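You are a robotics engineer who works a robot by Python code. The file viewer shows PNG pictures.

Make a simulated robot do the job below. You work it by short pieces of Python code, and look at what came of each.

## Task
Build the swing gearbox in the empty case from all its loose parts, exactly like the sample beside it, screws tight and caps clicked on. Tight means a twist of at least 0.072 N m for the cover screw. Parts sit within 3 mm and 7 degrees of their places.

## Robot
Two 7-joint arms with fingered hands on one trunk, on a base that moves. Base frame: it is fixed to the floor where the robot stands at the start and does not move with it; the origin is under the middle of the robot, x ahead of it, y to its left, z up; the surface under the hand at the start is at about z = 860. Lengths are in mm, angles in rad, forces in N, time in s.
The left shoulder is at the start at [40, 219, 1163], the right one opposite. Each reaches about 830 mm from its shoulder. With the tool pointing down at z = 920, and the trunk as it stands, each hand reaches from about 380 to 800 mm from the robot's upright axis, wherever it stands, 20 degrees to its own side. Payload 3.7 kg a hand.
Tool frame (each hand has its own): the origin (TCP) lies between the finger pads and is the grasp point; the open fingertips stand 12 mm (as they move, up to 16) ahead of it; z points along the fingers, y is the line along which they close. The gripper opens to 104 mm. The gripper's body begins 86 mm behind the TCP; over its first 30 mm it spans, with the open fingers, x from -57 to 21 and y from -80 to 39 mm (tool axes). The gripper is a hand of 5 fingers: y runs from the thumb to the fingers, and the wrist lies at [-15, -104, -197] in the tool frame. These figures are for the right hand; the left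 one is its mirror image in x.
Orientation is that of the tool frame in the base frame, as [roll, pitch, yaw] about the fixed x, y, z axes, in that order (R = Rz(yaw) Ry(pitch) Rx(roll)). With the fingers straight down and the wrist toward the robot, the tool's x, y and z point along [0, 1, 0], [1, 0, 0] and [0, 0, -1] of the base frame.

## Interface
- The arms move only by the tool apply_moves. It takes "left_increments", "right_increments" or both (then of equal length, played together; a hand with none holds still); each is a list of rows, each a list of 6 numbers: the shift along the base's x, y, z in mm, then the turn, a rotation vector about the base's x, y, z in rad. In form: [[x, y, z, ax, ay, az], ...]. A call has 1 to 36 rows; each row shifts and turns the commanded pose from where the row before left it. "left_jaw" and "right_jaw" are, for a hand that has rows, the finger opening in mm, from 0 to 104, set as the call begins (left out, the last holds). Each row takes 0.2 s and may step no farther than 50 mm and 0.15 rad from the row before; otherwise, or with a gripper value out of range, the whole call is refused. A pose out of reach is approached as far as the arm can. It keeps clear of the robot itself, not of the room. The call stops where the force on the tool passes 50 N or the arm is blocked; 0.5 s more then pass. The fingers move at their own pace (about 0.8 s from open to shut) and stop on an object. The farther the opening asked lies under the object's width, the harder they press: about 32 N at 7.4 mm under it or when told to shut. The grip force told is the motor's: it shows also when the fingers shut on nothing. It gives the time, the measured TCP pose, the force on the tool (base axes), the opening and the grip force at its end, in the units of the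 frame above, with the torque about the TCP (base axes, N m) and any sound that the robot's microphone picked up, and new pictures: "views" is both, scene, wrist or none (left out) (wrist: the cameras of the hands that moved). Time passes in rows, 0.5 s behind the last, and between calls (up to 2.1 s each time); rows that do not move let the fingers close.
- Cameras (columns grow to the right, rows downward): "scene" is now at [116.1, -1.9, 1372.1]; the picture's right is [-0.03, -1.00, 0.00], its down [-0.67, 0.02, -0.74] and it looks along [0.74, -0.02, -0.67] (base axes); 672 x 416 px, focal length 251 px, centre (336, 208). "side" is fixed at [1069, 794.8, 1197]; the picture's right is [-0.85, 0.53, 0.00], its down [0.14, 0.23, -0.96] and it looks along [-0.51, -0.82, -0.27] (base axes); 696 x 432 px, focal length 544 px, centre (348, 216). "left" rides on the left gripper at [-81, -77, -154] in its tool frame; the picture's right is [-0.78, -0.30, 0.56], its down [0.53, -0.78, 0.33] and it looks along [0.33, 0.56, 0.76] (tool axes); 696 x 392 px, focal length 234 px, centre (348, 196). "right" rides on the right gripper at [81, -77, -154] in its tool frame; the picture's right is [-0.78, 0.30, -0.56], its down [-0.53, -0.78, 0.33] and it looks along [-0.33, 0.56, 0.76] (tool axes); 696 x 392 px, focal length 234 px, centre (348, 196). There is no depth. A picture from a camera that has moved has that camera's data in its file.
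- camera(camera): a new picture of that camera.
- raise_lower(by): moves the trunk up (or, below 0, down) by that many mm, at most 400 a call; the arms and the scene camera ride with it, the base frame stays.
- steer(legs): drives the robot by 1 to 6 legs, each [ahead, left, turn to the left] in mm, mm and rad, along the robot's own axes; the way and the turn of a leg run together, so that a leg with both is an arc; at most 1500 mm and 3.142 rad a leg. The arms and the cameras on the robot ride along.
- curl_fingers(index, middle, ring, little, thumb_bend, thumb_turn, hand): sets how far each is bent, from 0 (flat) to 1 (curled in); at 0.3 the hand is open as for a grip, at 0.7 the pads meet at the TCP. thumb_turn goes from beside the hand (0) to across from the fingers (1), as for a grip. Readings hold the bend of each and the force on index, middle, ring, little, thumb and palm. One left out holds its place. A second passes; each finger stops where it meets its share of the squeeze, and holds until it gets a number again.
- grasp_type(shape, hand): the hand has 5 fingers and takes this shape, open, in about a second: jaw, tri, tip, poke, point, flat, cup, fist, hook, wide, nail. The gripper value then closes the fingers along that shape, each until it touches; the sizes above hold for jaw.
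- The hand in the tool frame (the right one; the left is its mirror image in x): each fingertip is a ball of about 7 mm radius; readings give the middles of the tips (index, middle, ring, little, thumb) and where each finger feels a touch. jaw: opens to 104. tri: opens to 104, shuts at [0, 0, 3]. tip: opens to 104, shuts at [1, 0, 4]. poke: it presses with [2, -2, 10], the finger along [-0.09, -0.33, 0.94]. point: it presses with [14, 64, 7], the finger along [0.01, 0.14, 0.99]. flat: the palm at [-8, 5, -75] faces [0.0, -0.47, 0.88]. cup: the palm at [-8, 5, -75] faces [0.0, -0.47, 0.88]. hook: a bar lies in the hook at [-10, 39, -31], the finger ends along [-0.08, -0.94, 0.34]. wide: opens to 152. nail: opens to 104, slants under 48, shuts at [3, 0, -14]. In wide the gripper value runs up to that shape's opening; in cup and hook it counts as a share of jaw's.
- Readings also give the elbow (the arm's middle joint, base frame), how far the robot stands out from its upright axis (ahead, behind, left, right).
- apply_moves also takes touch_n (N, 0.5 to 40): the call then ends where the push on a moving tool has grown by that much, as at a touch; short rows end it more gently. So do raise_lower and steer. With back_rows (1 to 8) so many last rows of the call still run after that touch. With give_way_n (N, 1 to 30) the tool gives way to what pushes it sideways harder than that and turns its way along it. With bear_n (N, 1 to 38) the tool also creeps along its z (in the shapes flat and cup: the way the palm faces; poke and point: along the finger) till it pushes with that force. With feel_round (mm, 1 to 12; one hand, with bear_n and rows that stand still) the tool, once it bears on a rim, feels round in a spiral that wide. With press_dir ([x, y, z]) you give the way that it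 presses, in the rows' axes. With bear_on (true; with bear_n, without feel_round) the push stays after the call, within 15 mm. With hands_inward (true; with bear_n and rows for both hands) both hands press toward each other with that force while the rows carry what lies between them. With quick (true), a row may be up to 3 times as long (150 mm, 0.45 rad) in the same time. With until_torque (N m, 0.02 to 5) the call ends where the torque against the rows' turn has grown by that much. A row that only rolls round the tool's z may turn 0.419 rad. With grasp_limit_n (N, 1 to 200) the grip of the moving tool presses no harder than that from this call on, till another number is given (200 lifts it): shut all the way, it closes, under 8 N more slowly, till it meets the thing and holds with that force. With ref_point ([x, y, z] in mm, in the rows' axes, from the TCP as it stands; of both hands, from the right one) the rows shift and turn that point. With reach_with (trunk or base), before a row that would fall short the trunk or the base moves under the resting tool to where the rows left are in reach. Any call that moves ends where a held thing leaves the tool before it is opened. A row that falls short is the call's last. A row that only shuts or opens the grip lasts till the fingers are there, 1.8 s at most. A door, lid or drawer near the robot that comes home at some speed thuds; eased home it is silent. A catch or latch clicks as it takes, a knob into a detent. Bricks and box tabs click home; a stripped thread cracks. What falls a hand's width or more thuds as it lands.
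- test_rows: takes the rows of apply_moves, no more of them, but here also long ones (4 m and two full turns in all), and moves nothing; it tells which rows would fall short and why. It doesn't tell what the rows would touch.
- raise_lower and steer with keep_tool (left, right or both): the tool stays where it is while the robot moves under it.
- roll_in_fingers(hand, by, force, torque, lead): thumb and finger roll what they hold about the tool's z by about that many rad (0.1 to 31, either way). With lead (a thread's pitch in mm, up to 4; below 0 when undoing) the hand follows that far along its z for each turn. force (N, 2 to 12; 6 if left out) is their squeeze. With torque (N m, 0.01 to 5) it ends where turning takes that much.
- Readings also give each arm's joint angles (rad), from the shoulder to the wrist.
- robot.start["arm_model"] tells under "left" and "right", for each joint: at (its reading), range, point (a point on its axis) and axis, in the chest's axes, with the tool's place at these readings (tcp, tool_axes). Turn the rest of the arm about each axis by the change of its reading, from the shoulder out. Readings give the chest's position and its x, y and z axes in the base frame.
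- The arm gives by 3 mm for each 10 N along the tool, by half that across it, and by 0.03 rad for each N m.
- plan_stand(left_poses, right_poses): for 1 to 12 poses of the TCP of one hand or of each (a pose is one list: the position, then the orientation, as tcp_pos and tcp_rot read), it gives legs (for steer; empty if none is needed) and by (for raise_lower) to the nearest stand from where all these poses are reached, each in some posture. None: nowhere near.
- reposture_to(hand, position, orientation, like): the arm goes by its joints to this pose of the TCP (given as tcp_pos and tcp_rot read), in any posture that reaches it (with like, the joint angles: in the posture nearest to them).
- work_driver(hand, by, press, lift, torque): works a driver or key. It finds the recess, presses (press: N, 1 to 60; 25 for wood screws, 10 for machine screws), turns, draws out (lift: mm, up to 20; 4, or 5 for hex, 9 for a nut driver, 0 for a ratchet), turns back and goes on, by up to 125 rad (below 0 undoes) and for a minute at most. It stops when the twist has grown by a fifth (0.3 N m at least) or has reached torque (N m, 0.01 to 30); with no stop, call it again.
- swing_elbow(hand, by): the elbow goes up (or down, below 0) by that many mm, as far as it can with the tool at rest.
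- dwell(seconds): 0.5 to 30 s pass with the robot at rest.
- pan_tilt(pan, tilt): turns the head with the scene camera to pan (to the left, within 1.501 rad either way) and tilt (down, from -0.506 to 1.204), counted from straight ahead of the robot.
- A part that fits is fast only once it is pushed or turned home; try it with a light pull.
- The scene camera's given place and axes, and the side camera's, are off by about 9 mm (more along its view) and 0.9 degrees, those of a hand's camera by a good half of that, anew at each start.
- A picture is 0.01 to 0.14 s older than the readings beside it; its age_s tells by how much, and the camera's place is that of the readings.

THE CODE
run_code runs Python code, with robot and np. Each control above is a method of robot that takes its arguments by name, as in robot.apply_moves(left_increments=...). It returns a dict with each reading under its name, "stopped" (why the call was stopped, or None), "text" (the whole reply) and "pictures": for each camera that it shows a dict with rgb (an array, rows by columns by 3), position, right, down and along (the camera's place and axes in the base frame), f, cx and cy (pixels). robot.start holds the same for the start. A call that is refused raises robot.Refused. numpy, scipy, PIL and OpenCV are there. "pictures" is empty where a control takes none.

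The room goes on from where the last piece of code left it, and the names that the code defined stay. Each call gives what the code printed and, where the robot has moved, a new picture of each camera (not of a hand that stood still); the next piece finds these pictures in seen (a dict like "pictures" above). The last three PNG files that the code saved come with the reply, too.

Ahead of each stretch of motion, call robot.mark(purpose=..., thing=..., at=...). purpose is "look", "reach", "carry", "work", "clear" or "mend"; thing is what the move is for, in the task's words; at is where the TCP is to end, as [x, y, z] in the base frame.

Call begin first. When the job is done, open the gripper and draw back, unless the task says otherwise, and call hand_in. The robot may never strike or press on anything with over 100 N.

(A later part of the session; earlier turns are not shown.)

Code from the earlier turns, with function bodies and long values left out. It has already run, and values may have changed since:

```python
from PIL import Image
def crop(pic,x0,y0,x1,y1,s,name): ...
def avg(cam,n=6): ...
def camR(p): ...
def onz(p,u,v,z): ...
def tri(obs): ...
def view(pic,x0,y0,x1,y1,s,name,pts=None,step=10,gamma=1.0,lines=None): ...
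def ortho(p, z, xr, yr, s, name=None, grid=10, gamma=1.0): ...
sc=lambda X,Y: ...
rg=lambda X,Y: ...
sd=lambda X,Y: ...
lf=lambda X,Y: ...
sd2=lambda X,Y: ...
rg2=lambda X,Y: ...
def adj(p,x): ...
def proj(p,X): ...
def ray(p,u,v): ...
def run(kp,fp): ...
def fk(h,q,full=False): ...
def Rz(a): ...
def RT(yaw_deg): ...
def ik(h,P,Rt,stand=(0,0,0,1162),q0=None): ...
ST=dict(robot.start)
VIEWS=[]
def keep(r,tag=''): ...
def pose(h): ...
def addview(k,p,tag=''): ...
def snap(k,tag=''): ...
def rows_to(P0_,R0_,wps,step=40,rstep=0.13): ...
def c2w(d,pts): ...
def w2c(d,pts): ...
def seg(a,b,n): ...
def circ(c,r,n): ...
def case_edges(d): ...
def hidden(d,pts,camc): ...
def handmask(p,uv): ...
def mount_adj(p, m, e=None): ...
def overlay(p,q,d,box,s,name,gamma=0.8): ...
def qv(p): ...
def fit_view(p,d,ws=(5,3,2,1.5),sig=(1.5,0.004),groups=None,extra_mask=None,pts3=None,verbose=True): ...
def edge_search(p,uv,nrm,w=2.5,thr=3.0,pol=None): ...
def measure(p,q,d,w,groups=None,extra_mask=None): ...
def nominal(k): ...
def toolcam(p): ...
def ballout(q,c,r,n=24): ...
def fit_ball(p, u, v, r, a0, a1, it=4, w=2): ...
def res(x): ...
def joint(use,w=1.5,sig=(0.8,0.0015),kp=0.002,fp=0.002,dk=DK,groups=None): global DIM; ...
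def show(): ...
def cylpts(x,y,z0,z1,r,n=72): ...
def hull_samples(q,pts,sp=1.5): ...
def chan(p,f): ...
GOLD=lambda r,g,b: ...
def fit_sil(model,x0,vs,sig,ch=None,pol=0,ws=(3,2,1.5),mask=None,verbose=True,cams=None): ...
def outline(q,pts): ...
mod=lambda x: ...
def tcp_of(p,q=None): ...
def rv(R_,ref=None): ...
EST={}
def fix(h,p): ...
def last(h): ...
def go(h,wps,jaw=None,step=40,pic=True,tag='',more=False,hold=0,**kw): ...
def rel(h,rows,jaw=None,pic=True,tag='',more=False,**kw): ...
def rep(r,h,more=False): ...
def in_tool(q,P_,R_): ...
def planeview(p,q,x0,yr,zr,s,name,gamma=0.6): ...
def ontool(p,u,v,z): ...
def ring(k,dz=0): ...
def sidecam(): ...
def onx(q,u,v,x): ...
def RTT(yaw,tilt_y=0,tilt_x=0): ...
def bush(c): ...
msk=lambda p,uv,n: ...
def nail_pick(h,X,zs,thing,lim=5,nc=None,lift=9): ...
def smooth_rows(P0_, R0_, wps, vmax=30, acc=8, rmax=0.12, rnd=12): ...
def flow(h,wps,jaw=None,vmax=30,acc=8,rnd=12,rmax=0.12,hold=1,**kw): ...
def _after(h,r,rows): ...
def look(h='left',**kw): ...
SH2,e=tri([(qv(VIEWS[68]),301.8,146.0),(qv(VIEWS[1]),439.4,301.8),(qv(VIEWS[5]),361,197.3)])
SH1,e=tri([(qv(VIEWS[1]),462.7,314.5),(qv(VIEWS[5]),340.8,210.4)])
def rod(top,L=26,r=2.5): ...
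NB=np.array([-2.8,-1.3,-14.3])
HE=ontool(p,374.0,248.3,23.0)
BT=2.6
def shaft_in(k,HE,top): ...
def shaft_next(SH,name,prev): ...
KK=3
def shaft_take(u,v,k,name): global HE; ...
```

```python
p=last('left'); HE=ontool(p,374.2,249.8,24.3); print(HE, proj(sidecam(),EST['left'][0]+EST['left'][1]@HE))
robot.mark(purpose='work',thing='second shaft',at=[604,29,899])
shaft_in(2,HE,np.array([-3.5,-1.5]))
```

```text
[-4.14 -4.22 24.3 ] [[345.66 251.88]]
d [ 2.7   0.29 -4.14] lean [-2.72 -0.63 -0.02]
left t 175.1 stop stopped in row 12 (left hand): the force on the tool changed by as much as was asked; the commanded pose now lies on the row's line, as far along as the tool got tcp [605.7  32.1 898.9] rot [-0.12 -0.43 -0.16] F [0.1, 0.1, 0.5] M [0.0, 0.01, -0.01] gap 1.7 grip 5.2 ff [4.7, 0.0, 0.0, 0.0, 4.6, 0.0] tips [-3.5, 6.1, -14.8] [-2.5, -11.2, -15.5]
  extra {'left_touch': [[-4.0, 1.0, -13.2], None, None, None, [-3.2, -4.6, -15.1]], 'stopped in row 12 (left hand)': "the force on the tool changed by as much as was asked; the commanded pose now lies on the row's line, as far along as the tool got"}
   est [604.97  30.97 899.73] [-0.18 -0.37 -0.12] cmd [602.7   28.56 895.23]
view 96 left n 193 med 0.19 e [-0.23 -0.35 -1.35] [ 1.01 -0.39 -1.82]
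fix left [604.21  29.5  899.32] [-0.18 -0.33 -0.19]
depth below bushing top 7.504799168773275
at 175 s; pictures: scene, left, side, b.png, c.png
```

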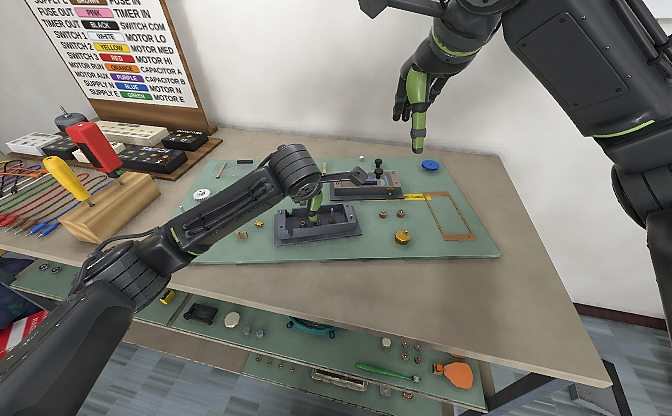

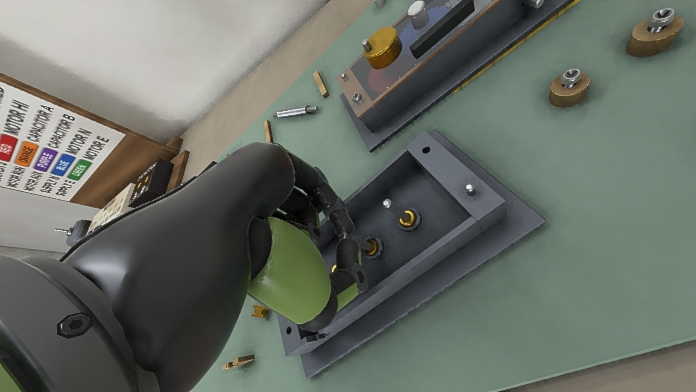

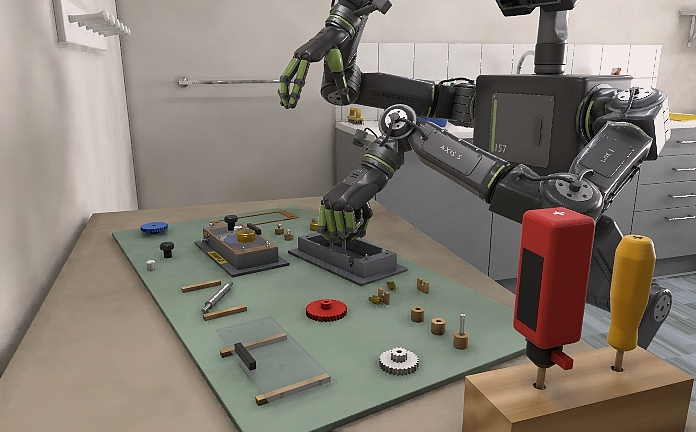

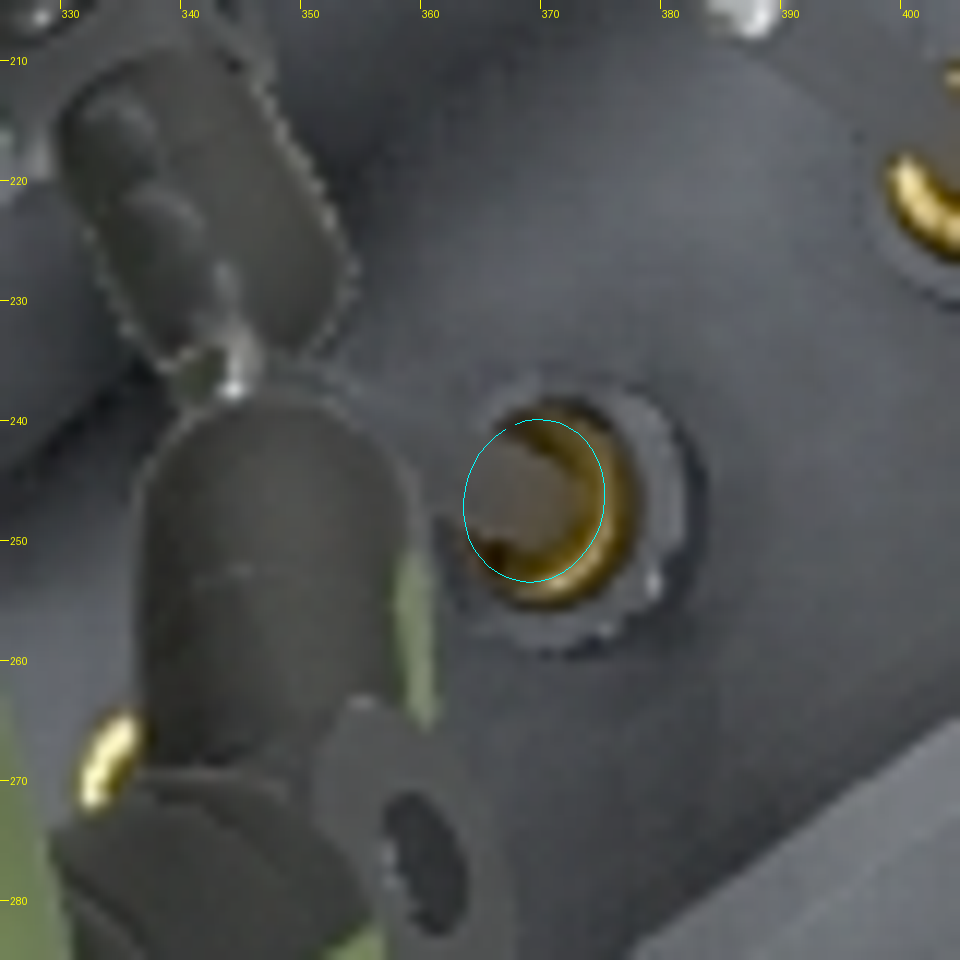

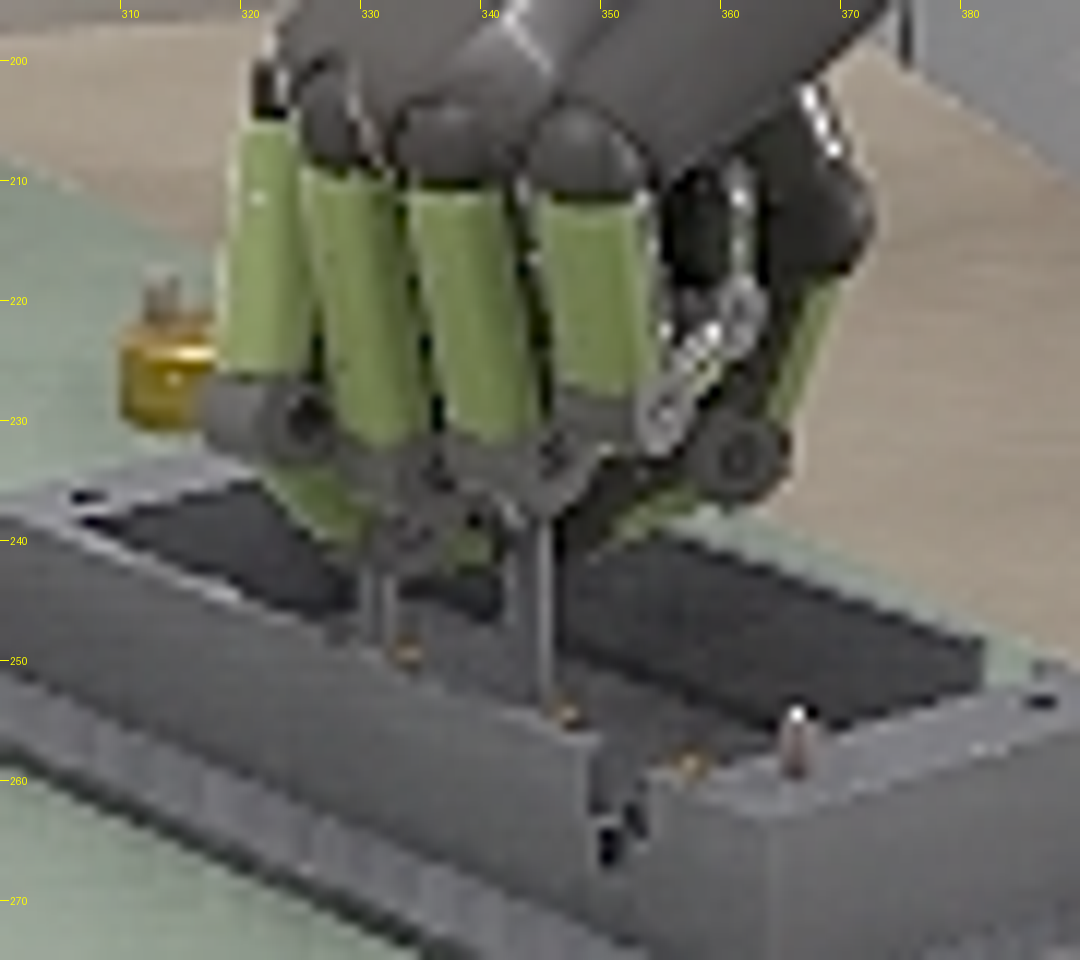

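```python
KK=2; p=shaft_next(SH1,'third shaft','second shaft')
```

```text
left t 177.2 stop None tcp [604.2  30.7 924.7] rot [-0.12 -0.43 -0.16] F [0.0, -0.2, 0.1] M [0.0, 0.03, 0.0] gap 18.7 grip 0.1 ff [0.1, 0.1, 0.0, 0.0, 0.1, 0.1] tips [-2.8, 17.1, -13.5] [-2.2, -17.0, -15.4]
   est [604.5   29.73 924.59] [-0.17 -0.38 -0.18] cmd [604.21  29.5  924.32]
view 98 left n 208 med 0.18 e [-1.1  -0.17 -0.65] [ 0.75 -0.11 -0.53]
fix left [604.15  28.99 924.24] [-0.16 -0.39 -0.23]
rows 11
left t 179.7 stop None tcp [636.4 358.  908. ] rot [-0.34  0.09 -0.1 ] F [-0.9, 0.1, 0.0] M [0.0, -0.01, -0.01] gap 18.7 grip 0.0 ff [0.0, 0.0, 0.0, 0.0, 0.0, 0.1] tips [-2.8, 17.1, -13.5] [-2.2, -17.0, -15.4]
   est [636.31 357.37 908.98] [-0.18  0.09 -0.1 ] cmd [636.71 357.03 909.62]
view 99 left n 0 med nan e [0. 0. 0.] [0. 0. 0.]
fix left [635.69 357.19 909.09] [-0.25  0.2  -0.24]
at 180 s; pictures: scene, left, side, a.png, b.png
```

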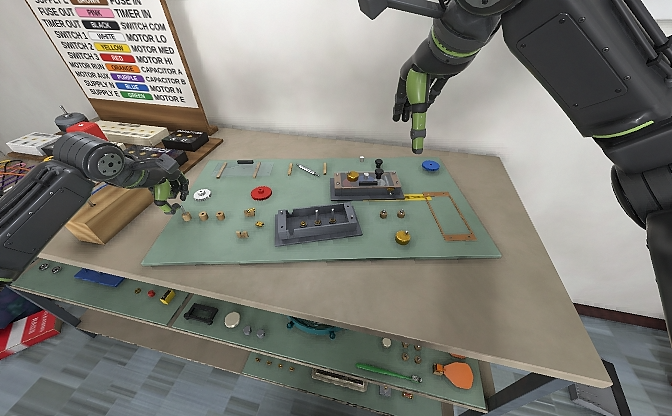

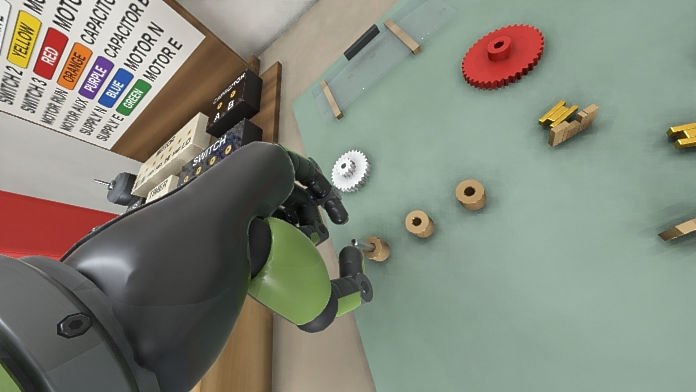

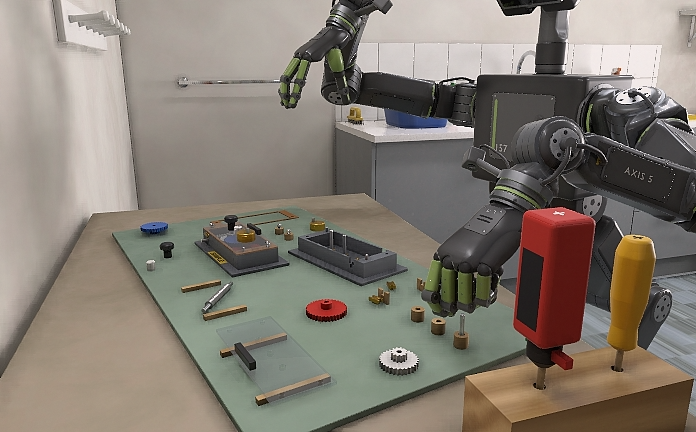

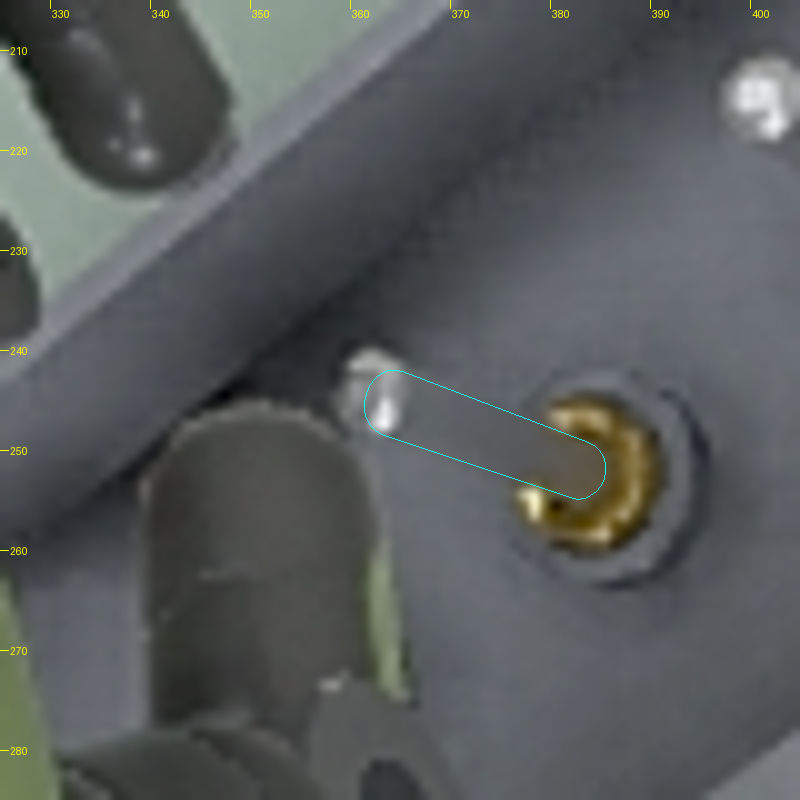

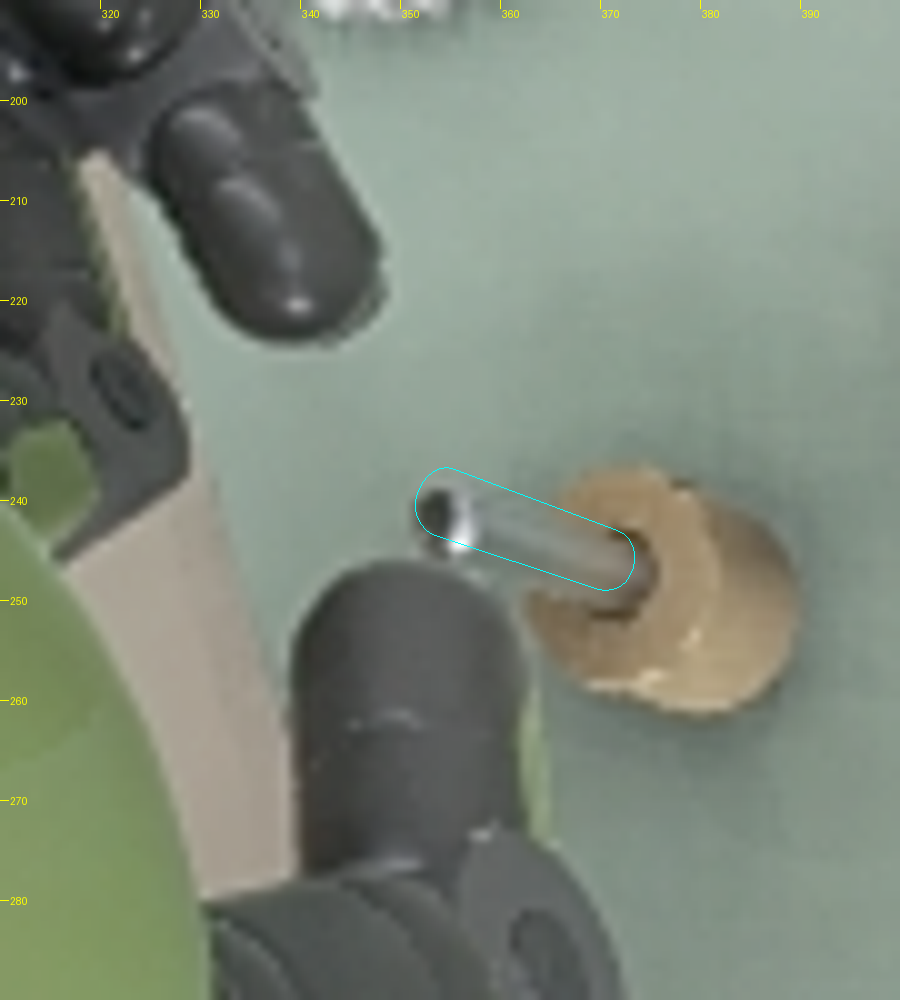

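```python
shaft_take(354.3,241.9,1,'third shaft')
```

```text
[633.97 354.5  911.2 ] [ -0.46   0.04 -15.7 ]
left t 181.2 stop None tcp [635.4 357.2 892.8] rot [-0.34  0.03 -0.1 ] F [-0.6, -0.3, 0.4] M [-0.04, 0.02, 0.0] gap 18.7 grip 0.1 ff [0.0, 0.0, 0.0, 0.0, 0.0, 0.0] tips [-2.8, 17.1, -13.5] [-2.2, -17.0, -15.4]
   est [635.3  357.15 893.3 ] [-0.26  0.15 -0.18] cmd [635.23 357.23 893.38]
view 100 left n 0 med nan e [0. 0. 0.] [0. 0. 0.]
fix left [635.29 357.   893.68] [-0.18  0.2  -0.16]
top in tool [ -2.56  -1.37 -17.5 ]
left t 183.1 stop None tcp [635.6 356.9 892.8] rot [-0.34  0.03 -0.1 ] F [-0.1, -0.2, -0.7] M [0.0, -0.02, 0.02] gap 0.7 grip 3.2 ff [3.1, 0.0, 0.1, 0.1, 2.5, 0.0] tips [-3.9, 5.1, -13.0] [-3.0, -10.9, -14.6]
  extra {'left_mean force': [0.16, -0.09, 0.01], 'left_touch': [[-2.0, 1.5, -10.8], None, None, None, [-0.5, -4.6, -15.3]], 'right_mean force': [-0.08, -0.07, 0.18]}
   est [635.44 356.9  893.43] [-0.23  0.14 -0.15] cmd [635.29 357.   893.68]
left t 188.7 stop None tcp [600.   65.7 911.6] rot [0.34 0.15 0.24] F [-0.5, -0.4, 0.0] M [0.01, 0.02, 0.02] gap 0.6 grip 4.0 ff [3.2, 0.0, 0.0, 0.0, 3.1, 0.0] tips [-3.9, 5.1, -13.0] [-2.3, -10.9, -14.7]
  extra {'left_touch': [[-2.4, 0.7, -12.2], None, None, None, [-1.3, -4.7, -13.5]]}
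   est [599.32  64.86 911.56] [0.18 0.13 0.18] cmd [599.13  63.72 911.51]
view 102 left n 213 med 0.13 e [ 0.59 -0.89 -0.38] [-0.47 -0.98 -2.28]
fix left [599.8   64.43 911.22] [0.22 0.24 0.23]
at 189 s; pictures: scene, left, side, a.png, b.png, c.png
```

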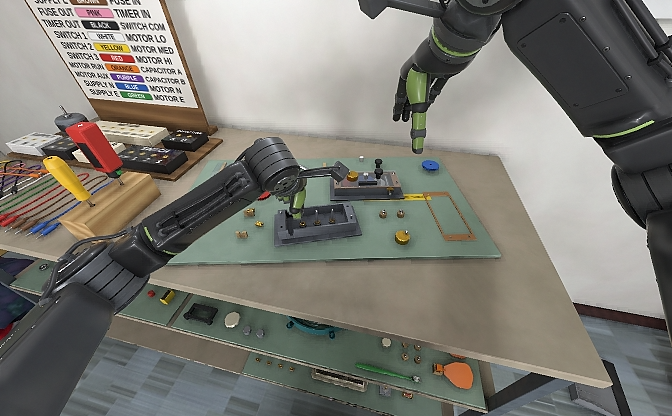

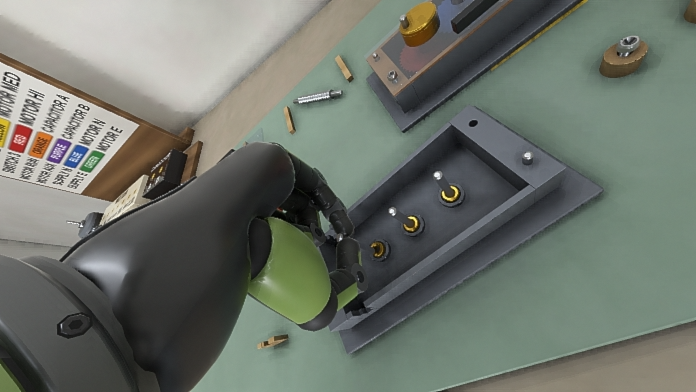

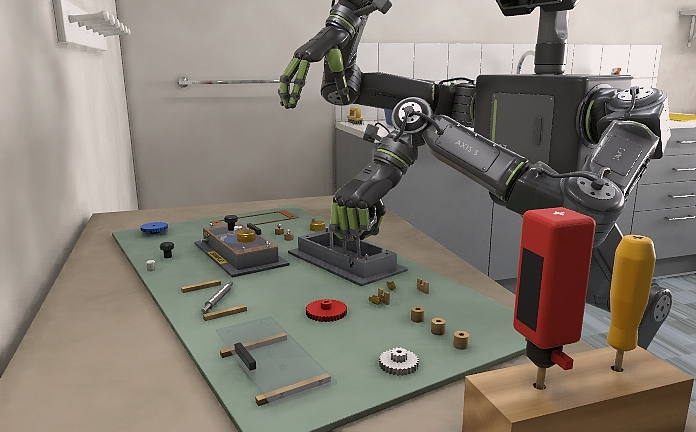

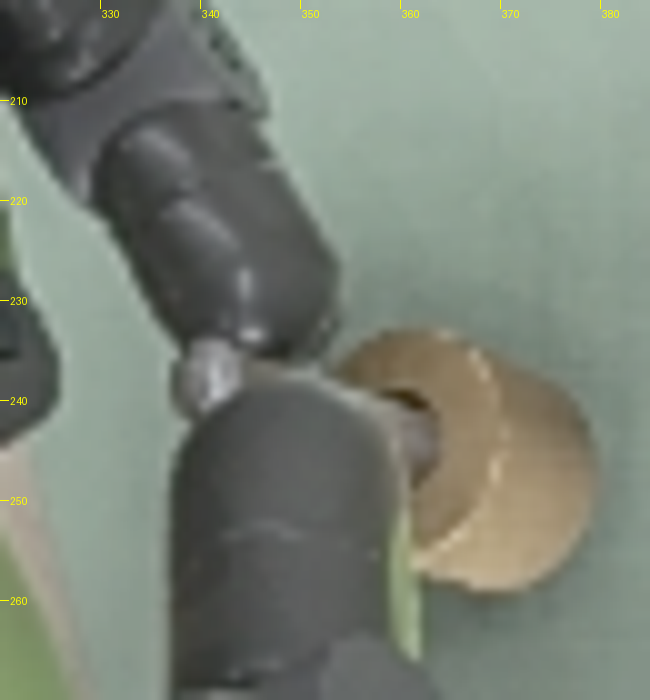

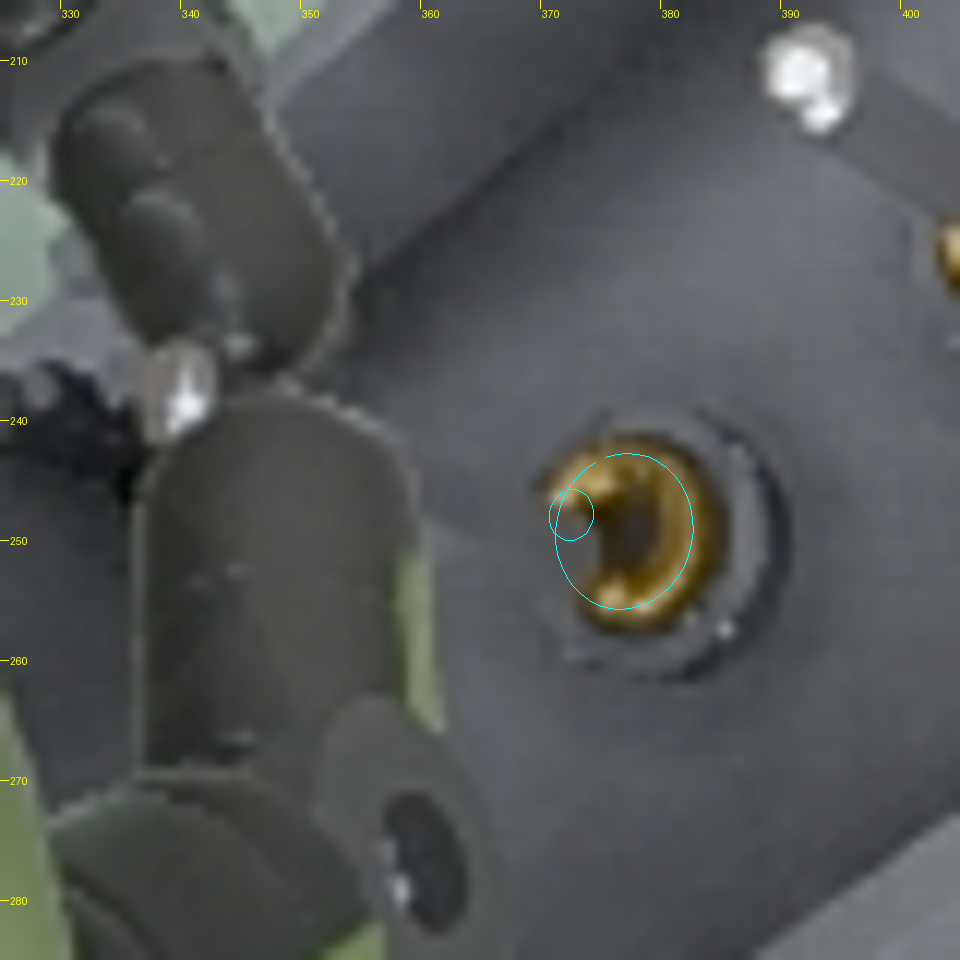

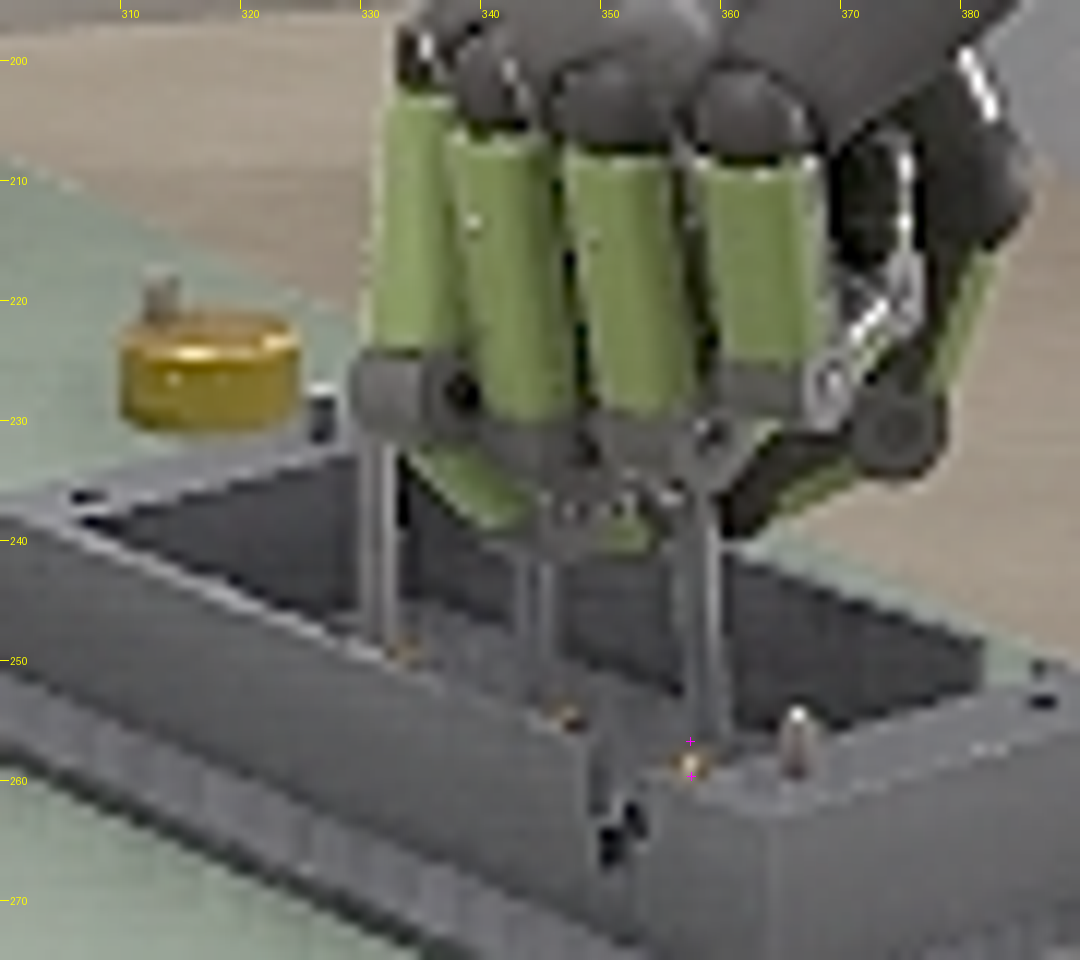

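```python
p=last('left'); q=qv(p)
def enh(p,x0,y0,x1,y1,s,name,lo=None,hi=None,pts=None,lines=None):
    im=np.asarray(p['rgb']).astype(float); c=im[y0:y1,x0:x1]
    lo=np.percentile(c,1) if lo is None else lo; hi=np.percentile(c,97) if hi is None else hi
    pp=dict(p); pp['rgb']=np.clip((im-lo)/(hi-lo)*255,0,255)
    view(pp,x0,y0,x1,y1,s,name,pts=pts,lines=lines,step=5)
enh(p,350,230,395,265,22,'a.png',lo=30,hi=100)
for uv in [(372.3,250.3)]:
    print(ontool(p,*uv,23.5), ontool(p,340,237.5,-17.5))
print(proj(q,[ring(1,BT),ring(2,BT),ring(3,BT)]))
print(onz(q,377.8,249.6,882.5),ring(1,BT))
```

```text
[-2.76 -4.1  23.5 ] [ -1.16  -0.68 -17.5 ]
[[376.95 249.22]
 [410.55 223.31]
 [449.83 193.03]]
[595.82  59.16 882.5 ] [596.43  59.72 882.51]
at 189 s; pictures: a.png
```

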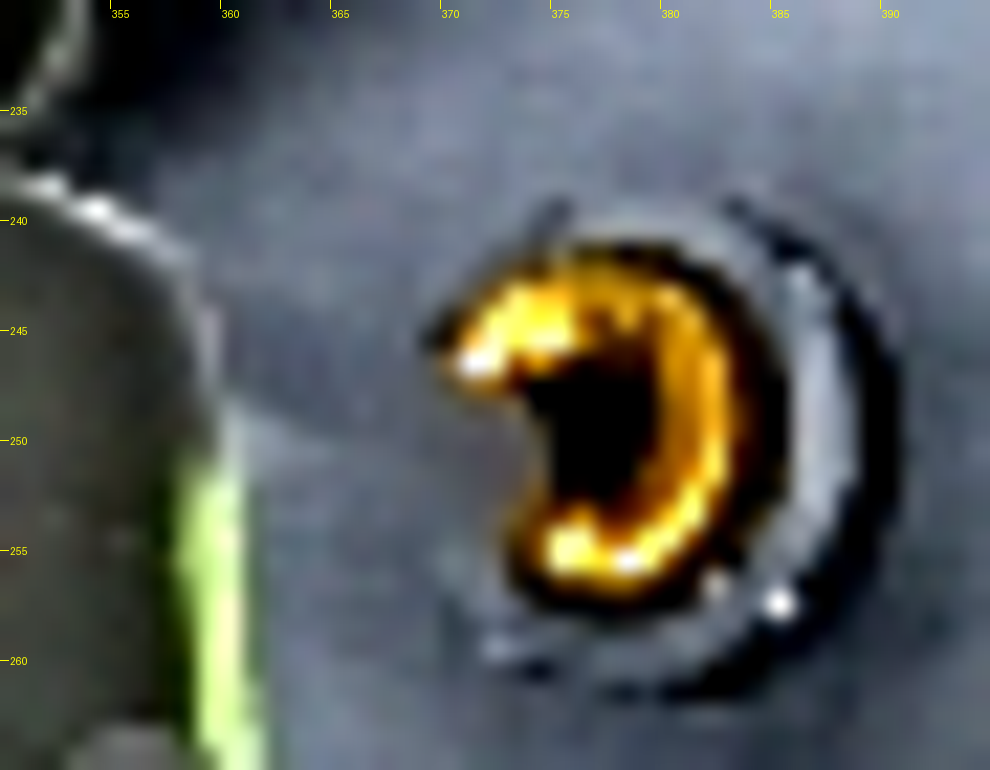

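```python
HE=ontool(p,372.5,250.5,23.5); print(HE)
robot.mark(purpose='work',thing='third shaft',at=(ring(1,BT-8)-EST['left'][1]@HE).round().tolist())
shaft_in(1,HE,np.array([-2.5,-2.0]))
```

```text
[-2.86 -4.33 23.5 ]
d [ 1.05 -1.92 -5.22] lean [-2.33 -0.37  0.01]
left t 191.7 stop stopped in row 12 (left hand): the force on the tool changed by as much as was asked; the commanded pose now lies on the row's line, as far along as the tool got tcp [596.8  62.1 897.7] rot [0.34 0.15 0.24] F [0.5, -0.4, 0.6] M [0.0, -0.01, -0.01] gap 1.1 grip 3.5 ff [4.2, 0.0, 0.1, 0.0, 3.5, 0.1] tips [-3.9, 5.1, -13.0] [-3.6, -11.0, -15.5]
  extra {'left_touch': [[-2.2, 1.1, -10.9], None, None, None, [-1.4, -4.8, -15.2]], 'stopped in row 12 (left hand)': "the force on the tool changed by as much as was asked; the commanded pose now lies on the row's line, as far along as the tool got"}
   est [597.39  61.61 897.55] [0.33 0.21 0.29] cmd [598.52  62.14 894.4 ]
view 104 left n 196 med 0.16 e [0.02 0.45 0.38] [ 0.15 -0.37 -2.26]
fix left [598.22  61.43 897.81] [0.33 0.25 0.22]
depth below bushing top 8.198366516322835
at 192 s; pictures: scene, left, side, b.png, c.png
```

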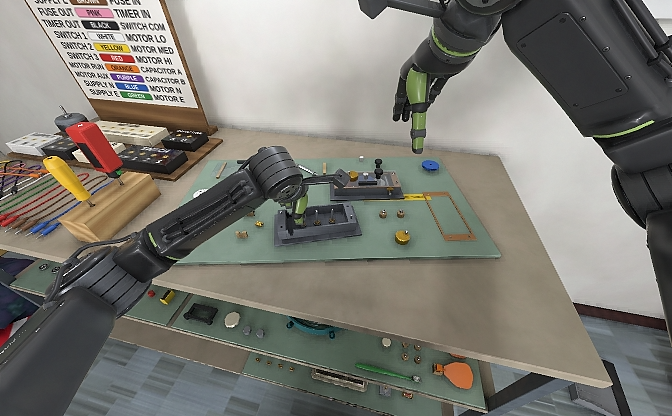

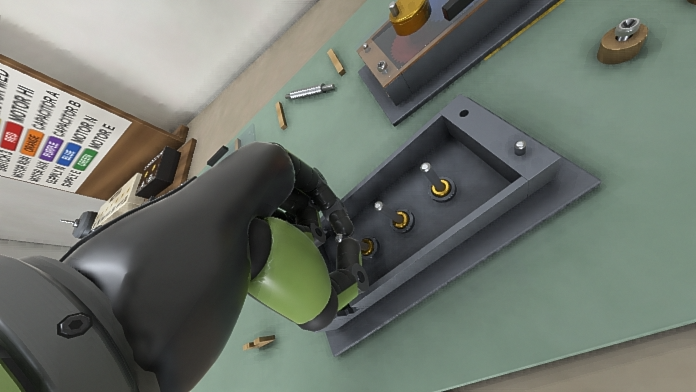

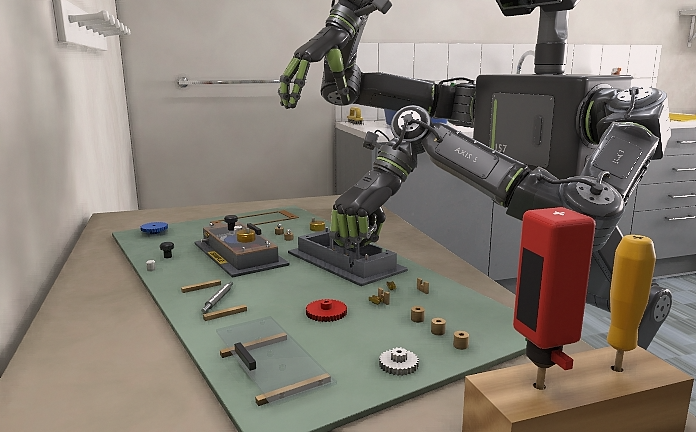

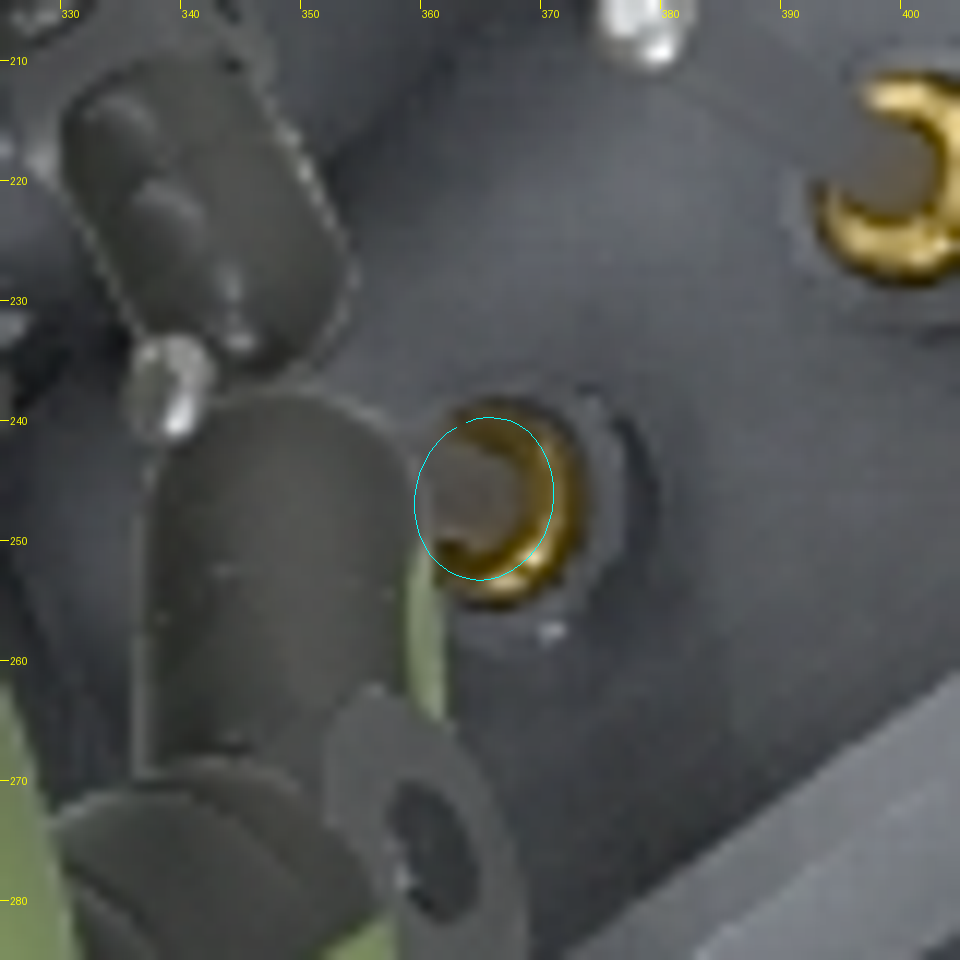

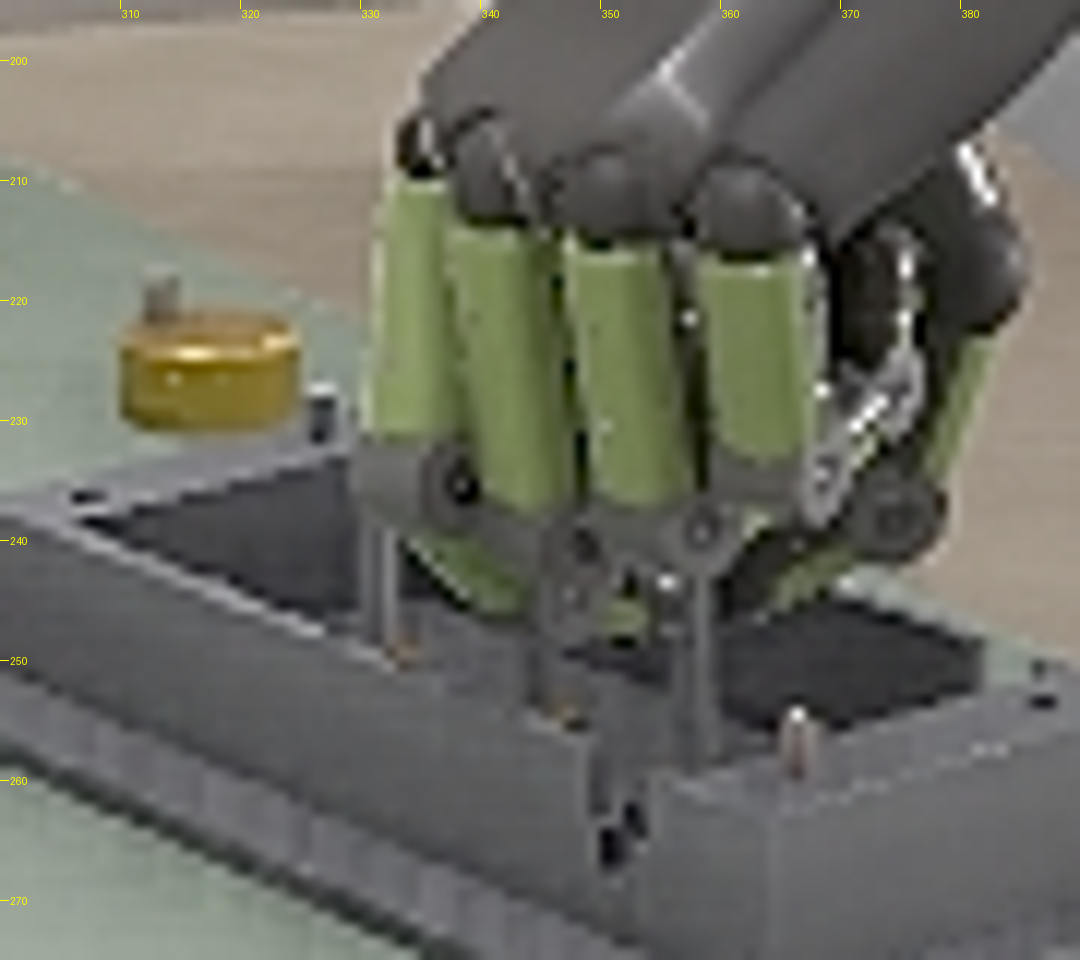

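```python
def crop_at(p,X,half=40,s=6,gamma=0.8,lines=None,pts=None,q=None):
    q=q or qv(p); u,v=proj(q,X)[0]; x0,y0=int(u-half),int(v-half)
    view(p,x0,y0,x0+2*half,y0+2*half,s,'_t.png',gamma=gamma,lines=lines,pts=pts); return Image.open('_t.png').copy()
def sheet(ims,name,cols=2):
    w=max(i.width for i in ims);h=max(i.height for i in ims); n=len(ims); S=Image.new('RGB',(w*min(cols,n),h*((n+cols-1)//cols)))
    for k,i in enumerate(ims): S.paste(i,((k%cols)*w,(k//cols)*h))
    S.save(name)
sheet([crop_at(VIEWS[i],[729,189,880],48,6) for i in (81,92,100)]+[crop_at(VIEWS[105],[729,189,880],24,12,q=sidecam())],'a.png')
sheet([crop_at(VIEWS[i],[725,350,880],32,9) for i in (91,99,100)]+[crop_at(VIEWS[105],[725,350,880],24,12,q=sidecam())],'b.png')
```

```text
at 192 s; pictures: a.png, _t.png, b.png
```

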